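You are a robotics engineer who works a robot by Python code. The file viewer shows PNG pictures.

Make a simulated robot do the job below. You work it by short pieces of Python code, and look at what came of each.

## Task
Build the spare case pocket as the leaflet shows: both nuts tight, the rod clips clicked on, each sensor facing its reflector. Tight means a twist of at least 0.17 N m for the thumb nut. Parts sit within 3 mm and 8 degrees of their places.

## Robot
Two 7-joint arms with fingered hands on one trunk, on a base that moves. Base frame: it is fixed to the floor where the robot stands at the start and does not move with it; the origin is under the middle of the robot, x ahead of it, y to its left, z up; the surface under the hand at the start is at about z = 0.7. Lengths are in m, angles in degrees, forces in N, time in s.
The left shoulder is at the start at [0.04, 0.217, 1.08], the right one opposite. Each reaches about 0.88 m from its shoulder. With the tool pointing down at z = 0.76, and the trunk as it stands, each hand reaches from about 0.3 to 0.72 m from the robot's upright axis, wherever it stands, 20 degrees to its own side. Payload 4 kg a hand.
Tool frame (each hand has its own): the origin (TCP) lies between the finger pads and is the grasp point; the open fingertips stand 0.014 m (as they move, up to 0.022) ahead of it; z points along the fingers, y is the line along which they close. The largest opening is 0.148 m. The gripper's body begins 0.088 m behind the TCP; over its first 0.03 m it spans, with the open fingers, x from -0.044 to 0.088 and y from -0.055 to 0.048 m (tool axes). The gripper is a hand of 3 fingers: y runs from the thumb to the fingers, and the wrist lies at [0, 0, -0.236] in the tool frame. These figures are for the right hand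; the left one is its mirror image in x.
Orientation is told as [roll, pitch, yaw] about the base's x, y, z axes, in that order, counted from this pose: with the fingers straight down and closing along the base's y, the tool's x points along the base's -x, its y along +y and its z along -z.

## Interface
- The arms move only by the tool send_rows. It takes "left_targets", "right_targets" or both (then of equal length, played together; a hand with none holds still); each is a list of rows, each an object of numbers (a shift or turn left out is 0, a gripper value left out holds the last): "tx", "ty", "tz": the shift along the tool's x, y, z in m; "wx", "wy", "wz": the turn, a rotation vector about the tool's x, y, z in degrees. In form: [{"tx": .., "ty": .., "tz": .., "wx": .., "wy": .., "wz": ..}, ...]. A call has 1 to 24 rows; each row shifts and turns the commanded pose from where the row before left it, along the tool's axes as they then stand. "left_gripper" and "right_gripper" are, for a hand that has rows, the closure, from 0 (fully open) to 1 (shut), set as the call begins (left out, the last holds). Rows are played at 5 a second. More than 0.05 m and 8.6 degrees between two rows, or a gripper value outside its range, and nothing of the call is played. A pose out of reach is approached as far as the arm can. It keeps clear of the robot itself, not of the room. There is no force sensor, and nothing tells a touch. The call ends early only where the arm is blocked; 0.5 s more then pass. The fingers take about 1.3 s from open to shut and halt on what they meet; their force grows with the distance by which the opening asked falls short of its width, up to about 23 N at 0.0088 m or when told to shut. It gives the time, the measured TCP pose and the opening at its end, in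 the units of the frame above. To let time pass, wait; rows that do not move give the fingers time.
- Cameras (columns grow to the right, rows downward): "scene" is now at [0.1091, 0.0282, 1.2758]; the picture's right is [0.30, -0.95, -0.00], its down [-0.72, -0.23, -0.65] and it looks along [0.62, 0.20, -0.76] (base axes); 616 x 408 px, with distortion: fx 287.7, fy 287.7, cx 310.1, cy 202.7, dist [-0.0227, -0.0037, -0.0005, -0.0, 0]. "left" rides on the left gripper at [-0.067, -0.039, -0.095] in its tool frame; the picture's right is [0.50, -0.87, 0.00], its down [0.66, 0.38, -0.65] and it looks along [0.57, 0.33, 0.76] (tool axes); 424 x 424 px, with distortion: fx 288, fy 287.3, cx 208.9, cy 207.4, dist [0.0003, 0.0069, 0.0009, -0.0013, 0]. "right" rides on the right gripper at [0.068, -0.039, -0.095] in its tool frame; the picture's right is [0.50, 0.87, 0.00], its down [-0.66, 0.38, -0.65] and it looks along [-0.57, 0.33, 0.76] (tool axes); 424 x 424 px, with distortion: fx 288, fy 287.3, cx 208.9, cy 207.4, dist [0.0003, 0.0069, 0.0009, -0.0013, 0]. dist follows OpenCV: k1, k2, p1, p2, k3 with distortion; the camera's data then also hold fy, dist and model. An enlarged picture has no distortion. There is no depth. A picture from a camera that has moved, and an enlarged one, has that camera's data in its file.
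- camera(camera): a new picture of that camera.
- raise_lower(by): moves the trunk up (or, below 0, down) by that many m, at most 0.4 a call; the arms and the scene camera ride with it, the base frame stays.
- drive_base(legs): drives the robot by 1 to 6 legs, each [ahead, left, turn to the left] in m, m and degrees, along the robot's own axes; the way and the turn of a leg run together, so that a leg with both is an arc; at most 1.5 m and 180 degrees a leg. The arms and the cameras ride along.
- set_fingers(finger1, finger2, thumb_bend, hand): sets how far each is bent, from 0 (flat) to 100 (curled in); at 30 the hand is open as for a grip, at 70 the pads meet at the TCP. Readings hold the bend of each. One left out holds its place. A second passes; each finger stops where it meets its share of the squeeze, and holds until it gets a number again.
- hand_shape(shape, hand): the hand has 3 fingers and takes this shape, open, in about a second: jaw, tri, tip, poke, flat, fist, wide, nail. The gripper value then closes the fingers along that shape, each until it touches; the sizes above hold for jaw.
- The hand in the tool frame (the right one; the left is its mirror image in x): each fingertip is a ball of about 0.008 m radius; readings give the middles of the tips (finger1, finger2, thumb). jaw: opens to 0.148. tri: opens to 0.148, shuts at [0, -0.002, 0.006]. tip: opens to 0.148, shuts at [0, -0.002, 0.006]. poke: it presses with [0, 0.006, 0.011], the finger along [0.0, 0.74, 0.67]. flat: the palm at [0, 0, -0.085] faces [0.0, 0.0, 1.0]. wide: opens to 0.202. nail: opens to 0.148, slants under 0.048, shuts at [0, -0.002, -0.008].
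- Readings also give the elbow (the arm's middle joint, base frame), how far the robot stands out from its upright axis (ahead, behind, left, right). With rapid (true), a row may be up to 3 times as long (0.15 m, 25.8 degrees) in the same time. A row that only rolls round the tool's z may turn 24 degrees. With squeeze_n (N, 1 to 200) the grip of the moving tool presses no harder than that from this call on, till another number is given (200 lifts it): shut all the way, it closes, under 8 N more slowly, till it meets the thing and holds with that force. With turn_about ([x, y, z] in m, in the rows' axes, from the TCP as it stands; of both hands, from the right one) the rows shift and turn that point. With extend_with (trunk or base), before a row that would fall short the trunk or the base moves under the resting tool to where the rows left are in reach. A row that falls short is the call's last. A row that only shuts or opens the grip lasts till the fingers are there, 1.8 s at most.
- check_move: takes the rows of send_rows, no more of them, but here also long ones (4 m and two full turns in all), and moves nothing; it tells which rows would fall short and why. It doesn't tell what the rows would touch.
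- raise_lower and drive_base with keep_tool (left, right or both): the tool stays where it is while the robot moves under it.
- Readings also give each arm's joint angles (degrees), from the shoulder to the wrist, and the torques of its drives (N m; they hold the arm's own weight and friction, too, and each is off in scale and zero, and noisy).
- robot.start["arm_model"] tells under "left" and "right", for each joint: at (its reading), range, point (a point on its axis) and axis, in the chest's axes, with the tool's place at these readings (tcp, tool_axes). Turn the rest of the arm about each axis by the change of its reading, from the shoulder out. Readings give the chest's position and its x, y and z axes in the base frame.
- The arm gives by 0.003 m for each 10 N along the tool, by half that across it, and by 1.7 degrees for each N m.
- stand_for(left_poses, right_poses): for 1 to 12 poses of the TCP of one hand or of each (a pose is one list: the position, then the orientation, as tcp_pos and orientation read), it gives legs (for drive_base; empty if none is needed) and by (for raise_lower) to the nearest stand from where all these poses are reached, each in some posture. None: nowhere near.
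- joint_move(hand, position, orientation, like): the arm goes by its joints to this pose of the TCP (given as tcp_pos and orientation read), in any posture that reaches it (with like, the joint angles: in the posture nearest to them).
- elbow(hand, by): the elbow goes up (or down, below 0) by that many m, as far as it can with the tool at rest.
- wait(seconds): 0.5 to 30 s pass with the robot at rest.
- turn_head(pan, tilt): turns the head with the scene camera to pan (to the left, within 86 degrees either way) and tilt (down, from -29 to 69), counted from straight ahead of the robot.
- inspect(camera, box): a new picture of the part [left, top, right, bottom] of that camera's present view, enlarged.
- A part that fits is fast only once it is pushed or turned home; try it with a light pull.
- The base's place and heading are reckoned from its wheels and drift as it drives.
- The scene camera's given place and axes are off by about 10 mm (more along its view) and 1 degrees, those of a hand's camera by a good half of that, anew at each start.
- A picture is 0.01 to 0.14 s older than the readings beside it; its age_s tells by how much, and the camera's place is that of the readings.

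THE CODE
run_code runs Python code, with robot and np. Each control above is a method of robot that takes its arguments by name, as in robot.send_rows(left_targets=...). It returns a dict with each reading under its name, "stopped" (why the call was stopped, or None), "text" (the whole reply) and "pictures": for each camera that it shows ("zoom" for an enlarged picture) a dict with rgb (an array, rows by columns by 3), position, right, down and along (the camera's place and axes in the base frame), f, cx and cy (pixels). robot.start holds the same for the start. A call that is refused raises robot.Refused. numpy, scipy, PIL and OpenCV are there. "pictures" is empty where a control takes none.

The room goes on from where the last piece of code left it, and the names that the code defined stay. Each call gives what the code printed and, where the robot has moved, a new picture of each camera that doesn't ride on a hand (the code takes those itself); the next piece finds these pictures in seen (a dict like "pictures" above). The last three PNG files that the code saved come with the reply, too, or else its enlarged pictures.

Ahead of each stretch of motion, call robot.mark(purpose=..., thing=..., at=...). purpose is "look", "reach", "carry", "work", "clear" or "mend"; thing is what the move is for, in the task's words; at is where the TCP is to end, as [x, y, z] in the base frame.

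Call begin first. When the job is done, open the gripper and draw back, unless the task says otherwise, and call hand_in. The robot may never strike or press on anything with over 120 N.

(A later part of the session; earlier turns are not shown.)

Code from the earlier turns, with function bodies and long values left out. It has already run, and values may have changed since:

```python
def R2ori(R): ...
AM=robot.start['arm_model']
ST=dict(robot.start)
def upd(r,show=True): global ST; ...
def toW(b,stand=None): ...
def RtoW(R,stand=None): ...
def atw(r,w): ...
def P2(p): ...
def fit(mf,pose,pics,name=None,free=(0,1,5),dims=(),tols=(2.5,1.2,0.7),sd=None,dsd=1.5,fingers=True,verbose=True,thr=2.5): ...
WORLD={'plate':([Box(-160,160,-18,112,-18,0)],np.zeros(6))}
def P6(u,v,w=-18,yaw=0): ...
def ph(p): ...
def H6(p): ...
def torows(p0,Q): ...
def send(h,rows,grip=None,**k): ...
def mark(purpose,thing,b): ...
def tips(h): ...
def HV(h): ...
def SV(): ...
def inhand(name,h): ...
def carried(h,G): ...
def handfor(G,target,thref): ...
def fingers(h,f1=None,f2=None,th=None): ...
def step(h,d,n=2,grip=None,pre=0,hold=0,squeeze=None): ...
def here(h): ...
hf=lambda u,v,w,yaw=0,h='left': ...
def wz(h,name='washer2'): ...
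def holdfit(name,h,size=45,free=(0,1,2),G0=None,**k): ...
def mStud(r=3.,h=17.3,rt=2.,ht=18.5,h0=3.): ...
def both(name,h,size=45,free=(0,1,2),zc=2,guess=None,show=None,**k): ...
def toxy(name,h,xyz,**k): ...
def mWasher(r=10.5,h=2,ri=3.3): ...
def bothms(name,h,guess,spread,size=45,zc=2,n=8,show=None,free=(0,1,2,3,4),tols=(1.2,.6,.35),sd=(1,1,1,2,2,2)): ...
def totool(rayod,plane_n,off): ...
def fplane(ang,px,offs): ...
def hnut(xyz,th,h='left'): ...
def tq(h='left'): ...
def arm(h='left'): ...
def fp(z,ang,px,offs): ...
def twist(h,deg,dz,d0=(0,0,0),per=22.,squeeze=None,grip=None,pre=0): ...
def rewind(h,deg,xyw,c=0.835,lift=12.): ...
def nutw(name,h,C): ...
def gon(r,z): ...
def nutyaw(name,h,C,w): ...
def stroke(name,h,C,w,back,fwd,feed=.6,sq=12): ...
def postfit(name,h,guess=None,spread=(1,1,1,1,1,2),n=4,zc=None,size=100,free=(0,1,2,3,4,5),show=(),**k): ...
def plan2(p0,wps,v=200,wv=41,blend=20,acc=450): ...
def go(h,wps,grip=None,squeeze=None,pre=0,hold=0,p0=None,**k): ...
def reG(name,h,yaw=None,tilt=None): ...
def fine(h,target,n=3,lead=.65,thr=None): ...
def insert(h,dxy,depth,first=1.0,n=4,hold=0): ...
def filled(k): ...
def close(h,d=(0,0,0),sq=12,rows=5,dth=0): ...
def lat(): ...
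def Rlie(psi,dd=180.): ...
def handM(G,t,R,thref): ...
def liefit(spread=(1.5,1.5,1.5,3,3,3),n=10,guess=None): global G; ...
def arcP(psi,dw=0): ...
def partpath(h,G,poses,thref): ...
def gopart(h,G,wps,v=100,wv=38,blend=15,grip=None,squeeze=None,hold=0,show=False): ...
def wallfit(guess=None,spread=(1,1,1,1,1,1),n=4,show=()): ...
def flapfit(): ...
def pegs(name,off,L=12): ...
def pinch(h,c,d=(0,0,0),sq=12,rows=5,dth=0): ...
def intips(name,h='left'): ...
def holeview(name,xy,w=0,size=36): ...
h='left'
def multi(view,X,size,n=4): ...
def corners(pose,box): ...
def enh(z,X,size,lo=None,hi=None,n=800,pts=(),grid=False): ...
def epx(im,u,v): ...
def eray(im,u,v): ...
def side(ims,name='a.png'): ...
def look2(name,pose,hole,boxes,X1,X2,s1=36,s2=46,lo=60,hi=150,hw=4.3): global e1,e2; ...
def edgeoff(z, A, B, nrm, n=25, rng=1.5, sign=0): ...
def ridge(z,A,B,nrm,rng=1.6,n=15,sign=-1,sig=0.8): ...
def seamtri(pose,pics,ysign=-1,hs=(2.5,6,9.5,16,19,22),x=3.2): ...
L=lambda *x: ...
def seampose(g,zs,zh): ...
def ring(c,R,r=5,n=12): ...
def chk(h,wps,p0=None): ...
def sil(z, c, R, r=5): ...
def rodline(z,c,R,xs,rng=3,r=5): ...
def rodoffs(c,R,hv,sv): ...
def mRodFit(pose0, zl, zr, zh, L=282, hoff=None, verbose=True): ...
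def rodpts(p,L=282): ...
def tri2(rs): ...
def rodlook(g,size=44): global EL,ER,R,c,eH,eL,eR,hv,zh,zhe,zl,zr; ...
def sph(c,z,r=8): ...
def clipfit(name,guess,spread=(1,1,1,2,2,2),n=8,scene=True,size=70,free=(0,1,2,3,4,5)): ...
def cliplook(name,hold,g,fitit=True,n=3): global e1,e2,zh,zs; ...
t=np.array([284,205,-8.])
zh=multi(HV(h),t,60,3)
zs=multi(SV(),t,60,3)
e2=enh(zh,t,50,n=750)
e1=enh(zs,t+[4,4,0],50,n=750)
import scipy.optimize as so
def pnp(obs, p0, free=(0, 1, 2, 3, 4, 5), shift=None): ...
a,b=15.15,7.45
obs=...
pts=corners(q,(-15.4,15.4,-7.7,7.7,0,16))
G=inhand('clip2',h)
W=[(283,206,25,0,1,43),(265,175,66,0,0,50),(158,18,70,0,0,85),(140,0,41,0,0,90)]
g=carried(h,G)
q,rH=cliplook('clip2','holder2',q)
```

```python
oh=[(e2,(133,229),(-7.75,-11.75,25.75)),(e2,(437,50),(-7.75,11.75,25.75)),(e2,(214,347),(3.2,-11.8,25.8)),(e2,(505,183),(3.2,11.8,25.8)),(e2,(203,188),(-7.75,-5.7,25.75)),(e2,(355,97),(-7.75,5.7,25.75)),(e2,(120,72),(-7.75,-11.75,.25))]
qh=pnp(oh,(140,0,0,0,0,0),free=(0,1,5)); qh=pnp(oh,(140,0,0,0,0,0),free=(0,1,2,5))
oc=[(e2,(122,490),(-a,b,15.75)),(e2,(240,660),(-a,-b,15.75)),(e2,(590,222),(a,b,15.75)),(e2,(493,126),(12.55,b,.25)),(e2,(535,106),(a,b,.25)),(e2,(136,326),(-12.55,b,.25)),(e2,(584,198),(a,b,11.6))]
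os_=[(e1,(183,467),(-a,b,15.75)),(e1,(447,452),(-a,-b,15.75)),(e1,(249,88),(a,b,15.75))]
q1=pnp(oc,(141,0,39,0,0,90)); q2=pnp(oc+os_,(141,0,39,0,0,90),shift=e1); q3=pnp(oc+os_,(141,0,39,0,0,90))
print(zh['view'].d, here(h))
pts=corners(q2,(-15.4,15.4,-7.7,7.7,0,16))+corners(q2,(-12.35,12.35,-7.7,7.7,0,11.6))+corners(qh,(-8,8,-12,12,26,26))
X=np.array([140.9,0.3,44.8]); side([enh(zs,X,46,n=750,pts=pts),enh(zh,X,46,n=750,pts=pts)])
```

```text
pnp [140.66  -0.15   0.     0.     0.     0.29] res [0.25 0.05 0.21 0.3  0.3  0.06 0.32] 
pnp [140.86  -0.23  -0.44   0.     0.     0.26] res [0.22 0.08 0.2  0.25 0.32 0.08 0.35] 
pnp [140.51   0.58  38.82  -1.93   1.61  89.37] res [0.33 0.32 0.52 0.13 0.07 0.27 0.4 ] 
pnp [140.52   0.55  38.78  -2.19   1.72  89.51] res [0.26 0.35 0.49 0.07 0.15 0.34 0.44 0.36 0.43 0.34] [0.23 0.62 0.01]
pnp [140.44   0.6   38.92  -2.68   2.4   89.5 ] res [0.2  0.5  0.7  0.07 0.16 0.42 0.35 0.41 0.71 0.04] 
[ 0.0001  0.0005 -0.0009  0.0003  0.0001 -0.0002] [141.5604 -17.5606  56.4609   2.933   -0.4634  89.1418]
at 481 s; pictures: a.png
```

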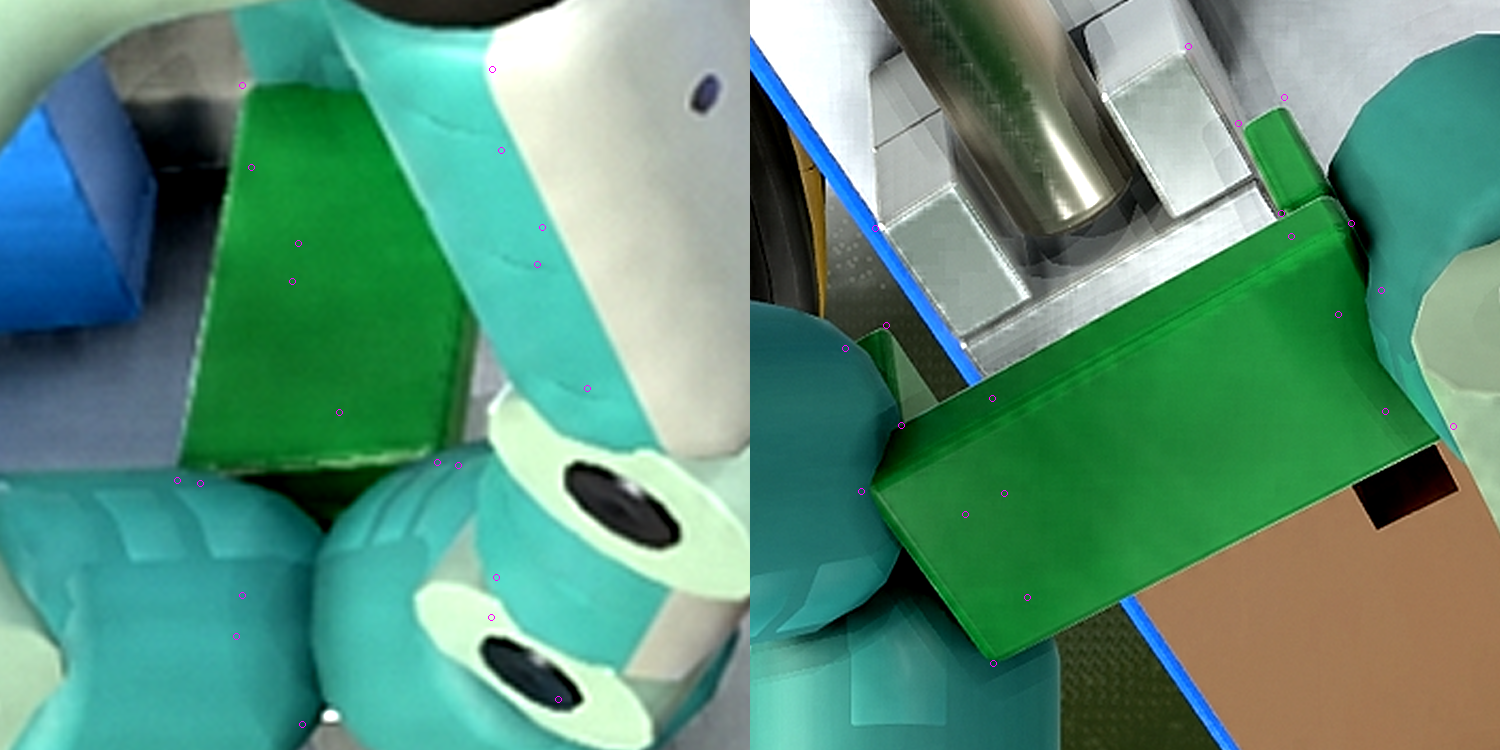

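```python
WORLD['clip2']=(WORLD['clip2'][0],np.array([140.65,0.5,38.8,-2.2,1.2,89.3])); G=inhand('clip2',h)
gopart(h,G,[(140.7,-0.15,28.6,0,0,90.2)],v=22,wv=8)
g=carried(h,G); print(g,tips(h).tolist())
WORLD['holder2']=(WORLD['holder2'][0],P6(140.3,0,0,0.2))
q,rH=cliplook('clip2','holder2',g,fitit=False)
```

```text
CHECK left hand would fall short: row 2 (row 2: joint 4 at its end (1 is at the shoulder); short by 0.004 m and 1.0 degrees; the last pose is in reach with the trunk moved by -0.05 m; with extend_with the robot looks for a place from which the rows are in reach)
left fingertips at the last pose, as now bent (base frame): [[0.435, 0.054, 0.775], [0.441, 0.041, 0.775], [0.475, 0.065, 0.773]]
Traceback (most recent call last):
  File "code285", line 2, in <module>
    gopart(h,G,[(140.7,-0.15,28.6,0,0,90.2)],v=22,wv=8)
    ~~~~~~^^^^^^^^^^^^^^^^^^^^^^^^^^^^^^^^^^^^^^^^^^^^^
  File "code166", line 17, in gopart
    if not r['text'].startswith('every row'): print('CHECK',r['text'][:900]); raise RuntimeError('not in reach')
                                                                              ^^^^^^^^^^^^^^^^^^^^^^^^^^^^^^^^^^
RuntimeError: not in reach
at 481 s; pictures: scene
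```

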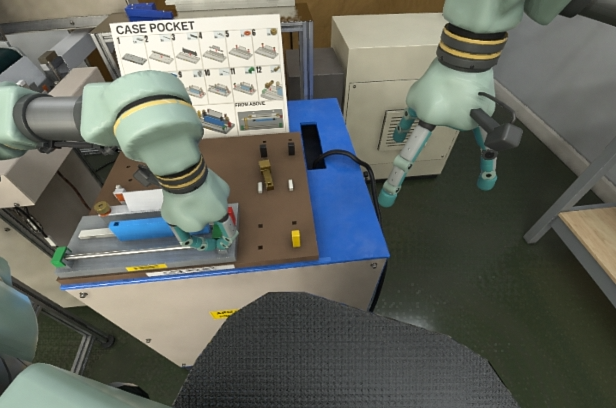

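```python
am=robot.start['arm_model']['left']; print({k:(v if k=='range' else '') for k,v in am.items()} if isinstance(am,dict) else am)
print(type(AM), AM['left'].keys() if hasattr(AM['left'],'keys') else '')
try: print(AM['left']['range'])
except Exception as ex: print(ex)
def wp(pose6):
    t,R=ph(np.array(pose6,float)); return list(np.round(toW(t),4))+list(np.round(R2ori(RtoW(R)),1))
tg=[handfor(G,np.array([140.7,-0.15,w,0,0,90.2]),90) for w in (28.6,9)]
print(tg)
print(robot.stand_for(left_poses=[[float(x) for x in wp(t)] for t in tg+[(284,283,10,0,0,90),(214,283,10,0,0,90),(-110,0,25,0,0,90)]])['text'])
```

```text
{'at': '', 'range': [[-66.0, 170.0], [-23.0, 147.0], [-147.0, 147.0], [2.0, 144.0], [-164.0, 164.0], [-164.0, 164.0], [-172.0, 172.0]], 'point': '', 'axis': '', 'slides': '', 'tcp': '', 'tool_axes': ''}
<class 'dict'> dict_keys(['at', 'range', 'point', 'axis', 'slides', 'tcp', 'tool_axes'])
[[-66.0, 170.0], [-23.0, 147.0], [-147.0, 147.0], [2.0, 144.0], [-164.0, 164.0], [-164.0, 164.0], [-172.0, 172.0]]
[array([141.5417, -18.8646,  45.5698,   5.1588,  -1.5815,  90.0636]), array([141.5417, -18.8646,  25.9698,   5.1588,  -1.5815,  90.0636])]
legs: [[0.15, -0.225, 0.0], [0.0, 0.0, -15.0]]
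by: 0.0
at 481 s; pictures: scene
```

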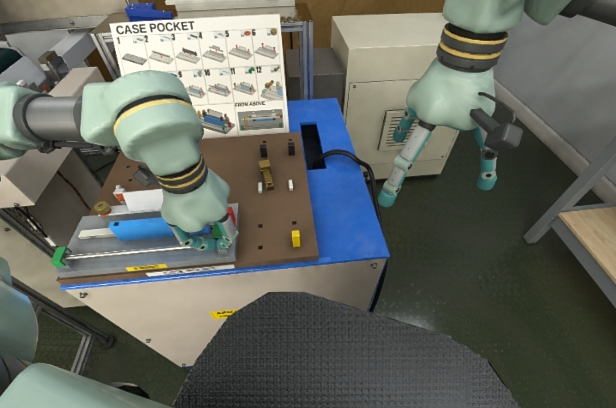

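```python
mark('carry','rod clip',(141.5,-18.9,33))
p0_=here(h)
r=robot.raise_lower(by=0.10,keep_tool='left'); upd(r); print(r['stopped'], r['text'][:200]); arm(h); print(here(h)-p0_, tips(h).tolist())
sv=SV(); print(sv.d,len(sv.obs),sv.pose()[0])
g=carried(h,G); q,rH=cliplook('clip2','holder2',g,fitit=False)
```

```text
None time: 483.3
left_tcp_pos: [0.441, 0.0487, 0.7933]
left_orientation: [-3.0, 0.5, 113.6]
left_width: 0.028
left_shape: fingers
left_bend: [70.0, 70.0, 61.0]
left_fingertips: [[-0.0068, 0.0026, 0.0061], 
t 483.3 [0.1201, -0.2124, 0.1] [0.1249, -0.2127, 1.0944] [ 1.     -0.0003 -0.0041] [77.0, 62.6, -91.4, 142.7, -140.7, 105.8, 70.8] [10.87, 2.53, 6.1, 1.5, -0.03, 0.14, -0.06] elbow [-135.    9.  313.] None
[ 0.4163  0.1595 -1.3038  0.1999  0.0115 -0.0209] [[-6.8, 2.6, 6.1000000000000005], [7.3, 2.7, 6.5], [0.7, -37.6, 12.7]]
[ 0.0001 -0.0001  0.     -0.0001 -0.0001 -0.0002] 0 [ 270.0823 -302.2372  552.7932]
holder2 pose [140.73  -0.12   0.     0.     0.    -0.93]  sd [0.03 0.02 0.16] n 200 med 0.21
at 483 s; pictures: scene, a.png
```

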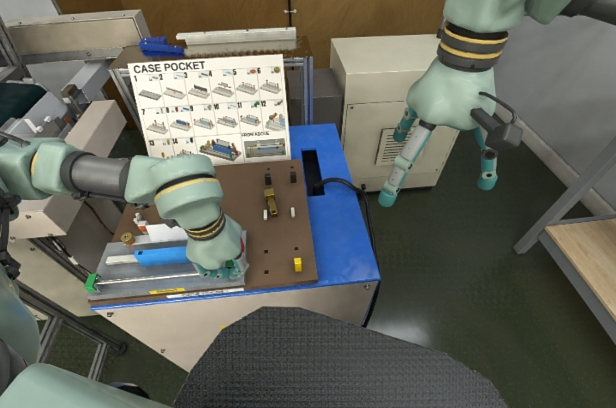

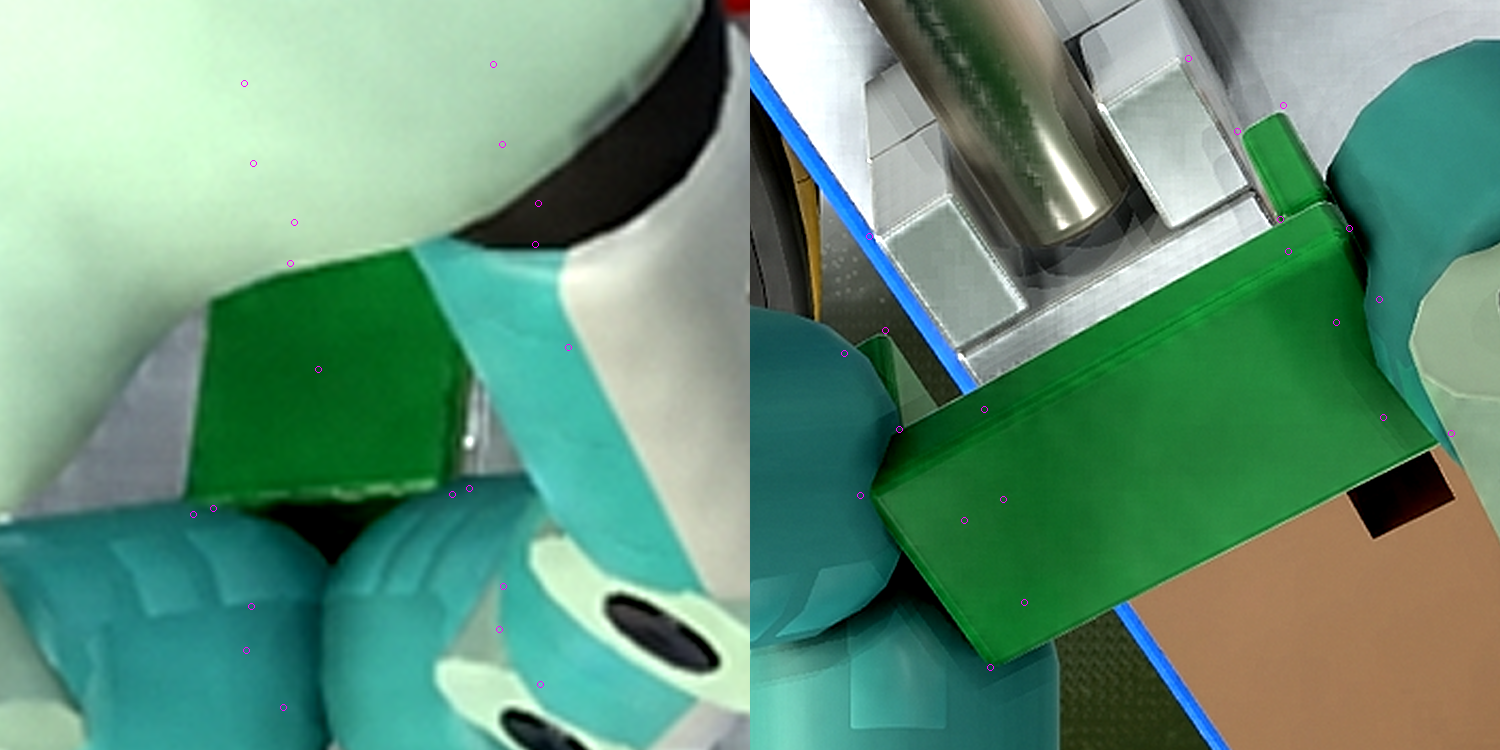

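```python
gopart(h,G,[(140.7,-0.15,28.6,0,0,90.2)],v=22,wv=8)
g=carried(h,G); print(g,tips(h).tolist())
q,rH=cliplook('clip2','holder2',g,fitit=False)
```

```text
left 3 rows, at [141.36 -19.    46.45   4.93  -1.67  90.05] err [-0.18 -0.13  0.88 -0.23 -0.09 -0.01] width 28.0 t 484.2 j [74.9, 63.2, -92.0, 144.2, -144.8, 104.5, 73.7] elbow [-138.    8.  308.] tq [9.7, 2.53, 5.73, 1.85, -0.19, -0.03, 0.03] None
[140.5543  -0.3489  29.4085  -0.2288  -0.0923  90.1828] [[-6.8, 2.6, 6.1000000000000005], [7.3, 2.7, 6.5], [0.7, -37.6, 12.7]]
holder2 pose [140.77  -0.17   0.     0.     0.     0.03]  sd [0.05 0.02 0.19] n 139 med 0.18
at 484 s; pictures: scene, a.png
```

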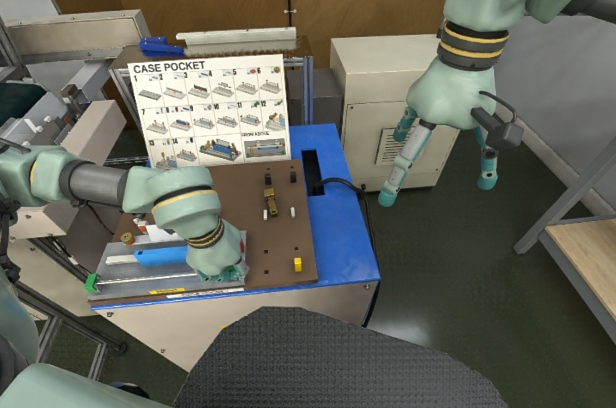

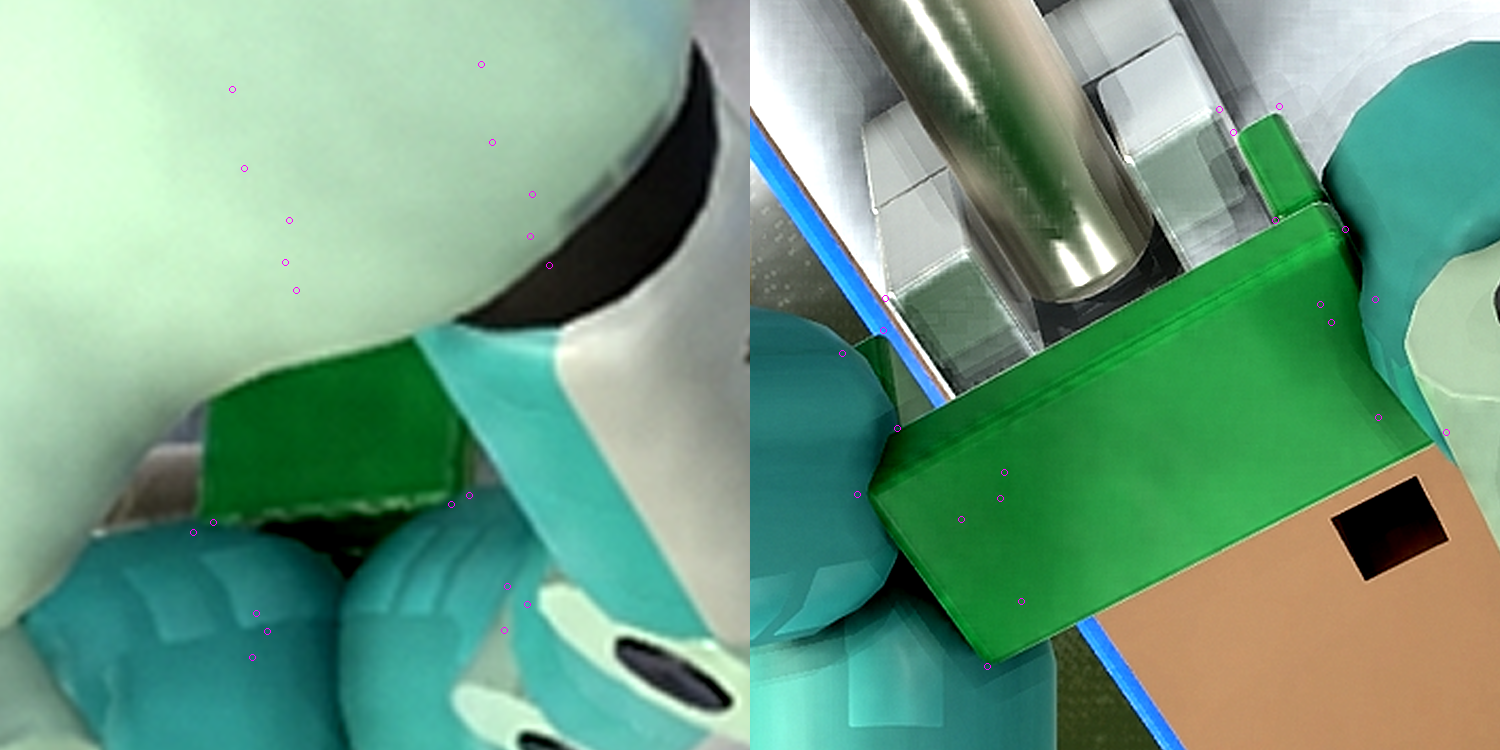

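```python
Xg=np.array([133,12,30.]); zg=multi(HV(h),Xg,24,3); print(zg['view'].pose()[0])
Xf=np.array([133,-12,28.]); zf=multi(HV(h),Xf,24,3)
t,R=P2(g); L=lambda *x:t+R@np.array(x,float)
print('leg back inner',edgeoff(zg,L(12.35,7.4,1.5),L(12.35,7.4,9),(0,1,0),rng=1.2),'holder back',edgeoff(zg,(132.9,11.85,16),(132.9,11.85,24),(0,1,0),rng=1.2))
side([enh(zg,Xg,20,n=700),enh(zf,Xf,20,n=700)])
```

```text
[ 73.8228  13.7069 142.204 ]
leg back inner (-0.05, 16.14, 49) holder back (0.2, 21.24, 49)
at 484 s; pictures: a.png
```

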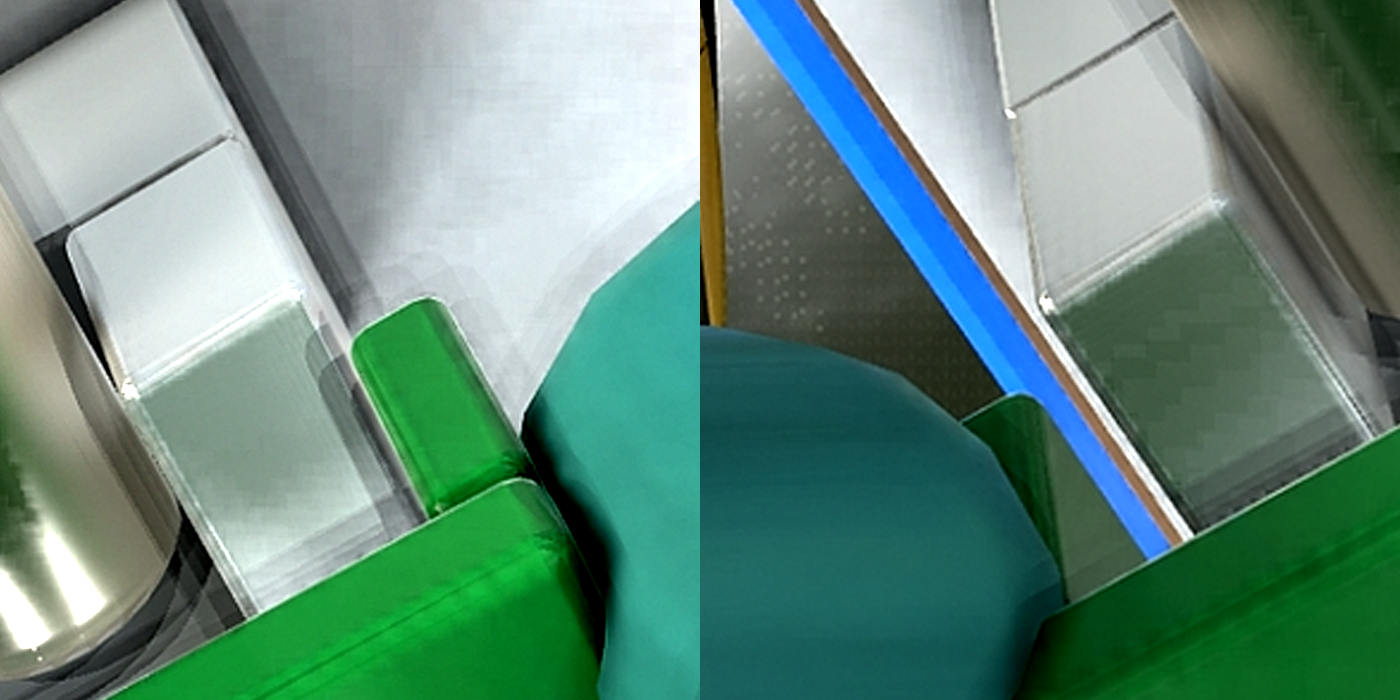

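```python
insert(h,(0.15,0.4),7.5,first=1.2,n=4)
g=carried(h,G); print(g); arm(h)
q,rH=cliplook('clip2','holder2',g,fitit=False)
```

```text
insert moved [ 0.6   0.73 -7.24 -0.02  0.11 -0.01] of (0.15, 0.4) 7.5 tips [[-6.8, 2.6, 6.1], [7.3, 2.7, 6.5], [0.7, -37.6, 12.7]] chest [0.1249, -0.2127, 1.0942] tq [9.7, 3.1, 5.64, 1.69, -0.23, -0.06, -0.1] None
[141.1207   0.3781  22.1644  -0.2448   0.0156  90.1737]
t 485.8 [0.12, -0.2124, 0.1] [0.1249, -0.2127, 1.0942] [ 1.     -0.0003 -0.0041] [73.9, 63.0, -92.4, 143.7, -145.8, 103.8, 73.9] [9.7, 3.1, 5.64, 1.69, -0.23, -0.06, -0.1] elbow [-139.    4.  305.] None
holder2 pose [140.84   0.13   0.     0.     0.     0.13]  sd [0.04 0.03 0.21] n 109 med 0.23
at 486 s; pictures: scene, a.png
```

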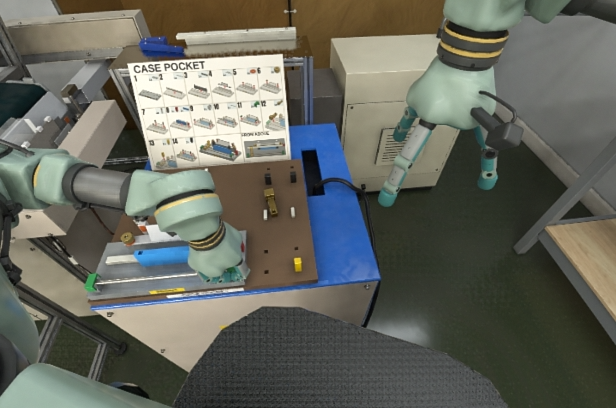

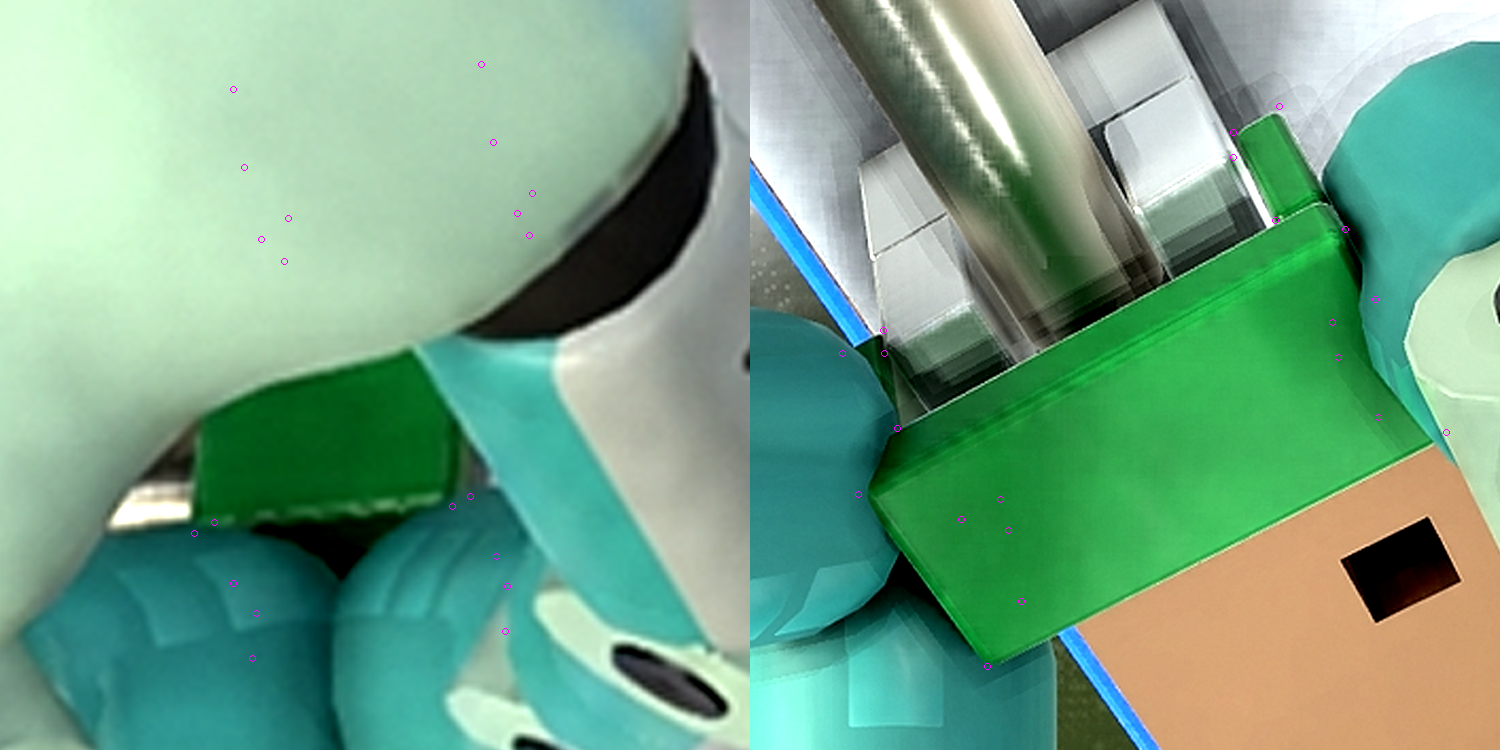

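```python
mark('work','rod clip',(141.6,-18.4,31))
t0_=np.array(ST['left_joint torques']); p=here(h)
send(h,torows(p,np.array([p+[-.3,-.2,d,0,0,0] for d in (-2.5,-5,-7,-8.6,-10,-11.2,-12.3)])))
g=carried(h,G); print(g,tips(h).tolist(),np.array(ST['left_joint torques'])-t0_)
X=np.array([140.5,0,18.]); zh0=multi(HV(h),X,60,3); zs0=multi(SV(),X,60,2)
side([enh(zs0,X,60,n=700),enh(zh0,X+[-3,0,0],50,n=700)])
```

```text
[140.8091   1.3463  12.4826   0.327   -0.1265  90.3056] [[-6.6, 5.6, 6.4], [6.8999999999999995, 4.8999999999999995, 6.3], [0.5, -37.1, 12.200000000000001]] [-1.94 -1.37 -1.48 -0.19  0.38  0.07  0.01]
at 488 s; pictures: scene, a.png
```

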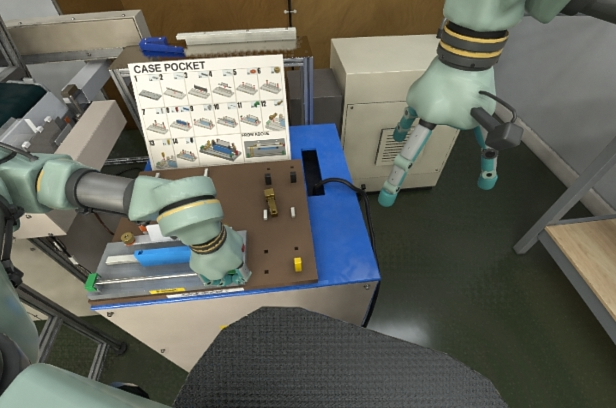

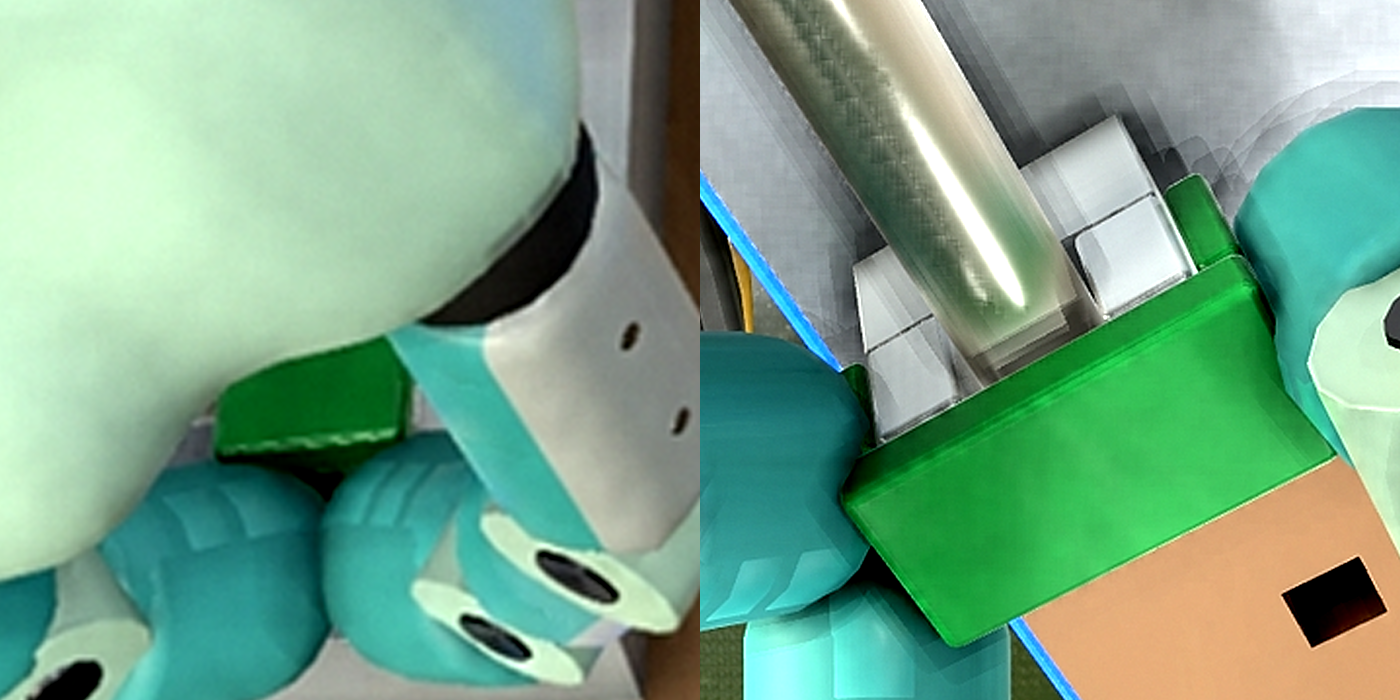

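```python
step(h,(0,0,6.6),n=3)
g=carried(h,G); print(g,tips(h).tolist(),np.array(ST['left_joint torques'])-t0_)
zh=multi(HV(h),X,60,3); zs=multi(SV(),X,60,2)
for z in (zh0,zh):
    print('holder bottom edge',edgeoff(z,(132.8,6.5,0),(132.8,11,0),(0,0,1),rng=4),'seam',ridge(z,(132.8,6.5,13.3),(132.8,11,13.3),(0,0,1),rng=4)[1],'plate edge',edgeoff(z,(120,-18,0),(135,-18,0),(0,1,0),rng=2))
side([enh(zh0,X+[-3,0,0],50,n=700),enh(zh,X+[-3,0,0],50,n=700)])
```

```text
left step [0.  0.  6.6 0.  0.  0. ] at [141.56 -18.2   32.76   4.97  -1.55  90.08] moved [-0.09 -0.74  3.42 -0.52  0.15 -0.09] width 27.6 t 488.8
[140.699    0.4593  15.7327  -0.1913   0.0318  90.215 ] [[-7.1000000000000005, 3.7, 7.5], [7.1000000000000005, 3.8, 7.6], [0.2, -38.6, 12.200000000000001]] [ 1.57 -0.04  0.6   0.07  0.09  0.11  0.05]
holder bottom edge (-0.45, 4.42, 161) seam 0.2499999999999849 plate edge (-1.2, 22.62, 81)
holder bottom edge (1.0, 8.28, 161) seam 1.9749999999999783 plate edge (-1.35, 21.85, 81)
at 489 s; pictures: scene, a.png
```

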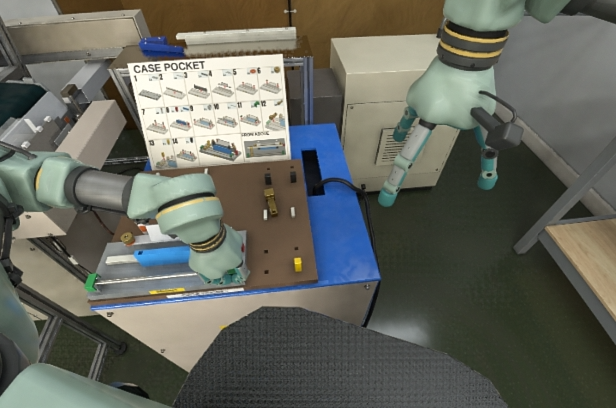

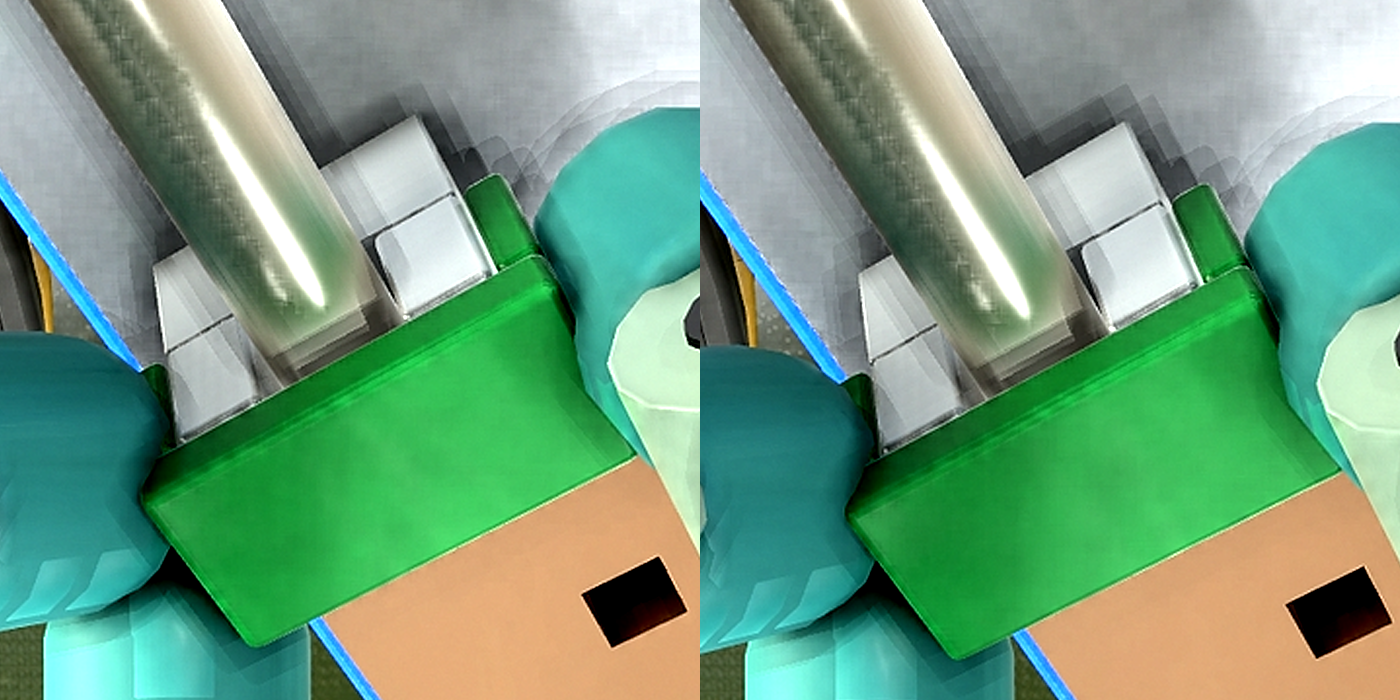

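```python
for z in (zh0,zh):
    print('hole',edgeoff(z,(208.8,4.5,-18),(208.8,10.5,-18),(1,0,0),rng=2.5),edgeoff(z,(199.6,4.5,-18),(199.6,10.5,-18),(1,0,0),rng=2.5),edgeoff(z,(201,2.9,-18),(207,2.9,-18),(0,1,0),rng=2.5),'plate right edge',edgeoff(z,(160,-16,0),(160,-10,0),(1,0,0),rng=2.5),z['view'].d.round(4))
    print(' seam',ridge(z,(132.8,6.5,13.3),(132.8,11,13.3),(0,0,1),rng=4)[1],'clip top lower edge',edgeoff(z,(133,7,26),(133,11,26),(0,0,1),rng=3.5))
side([enh(zh0,(135,9,14),30,n=700),enh(zh,(135,9,14),30,n=700)])
```

```text
hole (-0.05, 11.64, 101) (-0.0, 17.3, 101) (-0.15, 19.49, 101) plate right edge (-1.15, 0.13, 101) [ 0.0004  0.0002 -0.0009  0.0001 -0.     -0.0001]
 seam 0.2499999999999849 clip top lower edge (-0.0, 9.13, 141)
hole (-0.15, 12.1, 101) (-0.05, 17.85, 101) (-0.1, 19.66, 101) plate right edge (0.6, 0.18, 101) [ 0.0009  0.0003 -0.0002  0.0001 -0.0002 -0.    ]
 seam 1.9749999999999783 clip top lower edge (1.95, 9.16, 141)
at 489 s; pictures: a.png
```

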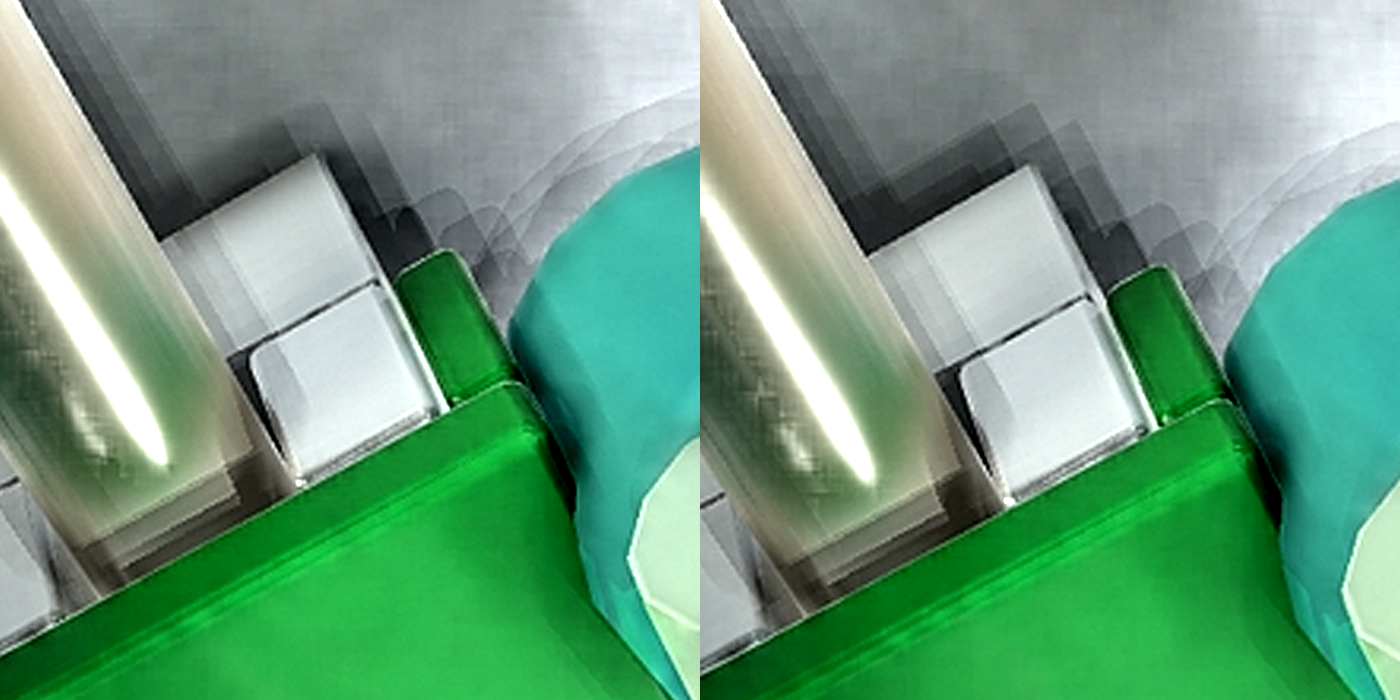

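```python
step(h,(0,-0.2,-4.3),n=2)
mark('clear','rod clip',(142,-19,80))
fingers(h,65,65,48)
print(tips(h).tolist())
zh=multi(HV(h),X,60,3)
print(' seam',ridge(zh,(132.8,6.5,13.3),(132.8,11,13.3),(0,0,1),rng=4)[1],'clip top lower edge',edgeoff(zh,(133,7,26),(133,11,26),(0,0,1),rng=3.5))
WORLD['clip2']=(WORLD['clip2'][0],P6(140.3,0,14.4,90))
Xs=np.array([221,197,-8.]); sv=SV(); zs=multi(sv,Xs,90,4); rv=HV('right'); zr=multi(rv,Xs,100,4)
print(len(sv.obs),sv.d,len(rv.obs),rv.d)
side([enh(zh,X+[-3,0,0],50,n=600)],'b.png')
e1=enh(zs,Xs,90,n=750); e2=enh(zr,Xs,90,n=750); side([e1,e2])
```

```text
left step [ 0.  -0.2 -4.3  0.   0.   0. ] at [142.   -17.97  30.1    5.13  -1.71  90.06] moved [ 0.44  0.23 -2.67  0.17 -0.16 -0.02] width 27.6 t 489.3
left fingers at [141.82 -18.58  29.33   5.05  -1.64  90.04] tips [[-14.9, 8.5, 5.8], [15.1, 8.7, 6.0], [0.1, -49.1, 6.2]] [65.0, 65.0, 48.0] t 490.7
[[-14.9, 8.5, 5.8], [15.100000000000001, 8.7, 6.0], [0.1, -49.099999999999994, 6.2]]
 seam 0.2499999999999849 clip top lower edge (-0.0, 9.3, 141)
0 [ 0.0001 -0.0001  0.     -0.0001 -0.0001 -0.0002] 1 [ 0.0007 -0.0001  0.0002  0.0001 -0.0005 -0.0006]
at 491 s; pictures: scene, b.png, a.png
```

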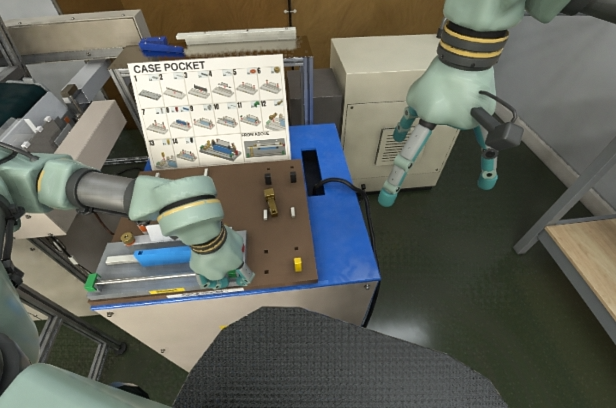

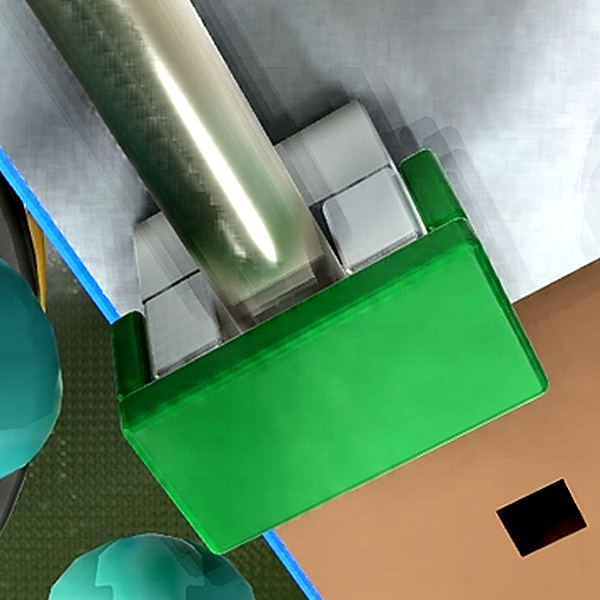

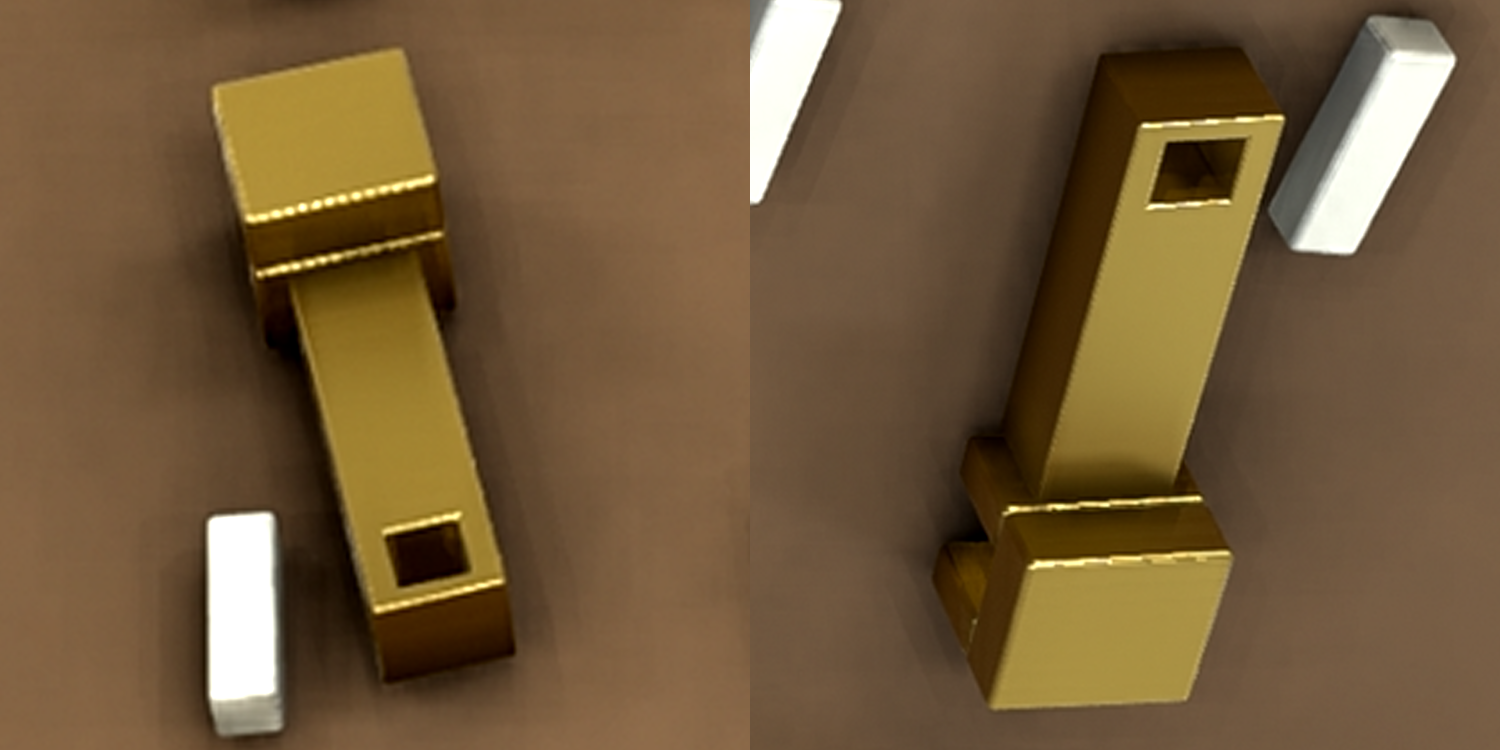

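```python
def slpts(d):
    W,Lh,H,Hs,Wt,Ht,Lt,yh,a,gp=d; w=W/2; l=Lh/2; wt=Wt/2
    # part frame: +y along the tail; in the tray the tail points to the front, so part +x is board -u
    o1=[((213,87),(w,-l,H)),((401,47),(-w,-l,H)),((247,219),(w,l,H)),((437,178),(-w,l,H)),((266,347),(w,l,0)),((456,307),(-w,l,0)),((371,611),(wt,Lt,Ht)),((503,579),(-wt,Lt,Ht)),((384,683),(wt,Lt,0)),((517,653),(-wt,Lt,0)),((381,529),(a,yh-a,Ht)),((461,512),(-a,yh-a,Ht)),((469,571),(-a,yh+a,Ht)),((396,587),(a,yh+a,Ht)),((256,274),(w,l,Hs)),((444,234),(-w,l,Hs))]
    o2=[((277,565),(-w,l,H)),((482,555),(w,l,H)),((437,700),(w,-l,H)),((241,709),(-w,-l,H)),((388,126),(-wt,Lt,Ht)),((534,117),(wt,Lt,Ht)),((349,55),(-wt,Lt,0)),((491,48),(wt,Lt,0)),((414,140),(-a,yh+a,Ht)),((502,137),(a,yh+a,Ht)),((479,205),(a,yh-a,Ht)),((397,209),(-a,yh-a,Ht)),((252,512),(-w,l,Hs)),((452,497),(w,l,Hs)),((221,438),(-w,l,0)),((210,470),(-w,gp,0)),((193,545),(-w,-gp,0)),((183,580),(-w,-l,0))]
    return o1,o2
def res(x):
    t,R=P2(P6(x[0],x[1],-18,x[2])); o1,o2=slpts(x[3:13]); r=[]
    for im,oo,sh in ((e1,o1,np.zeros(3)),(e2,o2,np.r_[x[13:15],0])):
        for uv,Xp in oo:
            o,d=eray(im,*uv); d=d/np.linalg.norm(d); P=t+R@np.array(Xp,float)+sh; r+=list((P-o)-d*((P-o)@d))
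    return r
s=so.least_squares(res,np.r_[216.7,225.4,189,22,21,23.5,15.5,16,13,68,60,4.3,5.5,0,0]); print(s.x.round(2)); print(np.linalg.norm(s.fun.reshape(-1,3),axis=1).round(2))
print([atw(eray(e1,*uv),-10.7).round(1)[:2].tolist() for uv in [(207,515),(277,511),(279,695),(212,701)]])
side([e1,e2])
```

```text
[216.74 225.35 189.61  23.33  23.07  23.4   13.41  15.78  13.36  67.32  60.22   4.61   6.06  -0.5   -0.18]
[0.14 0.28 0.22 0.22 0.32 0.21 0.23 0.35 0.24 0.18 0.03 0.32 0.57 0.08 0.09 0.09 0.18 0.11 0.08 0.23 0.19 0.19 0.15 0.26 0.21 0.21 0.14 0.1  0.31 0.35 0.32
 0.14 0.29 0.21]
[[200.4, 179.5], [208.7, 179.2], [208.6, 151.1], [200.8, 151.1]]
at 491 s; pictures: a.png
```

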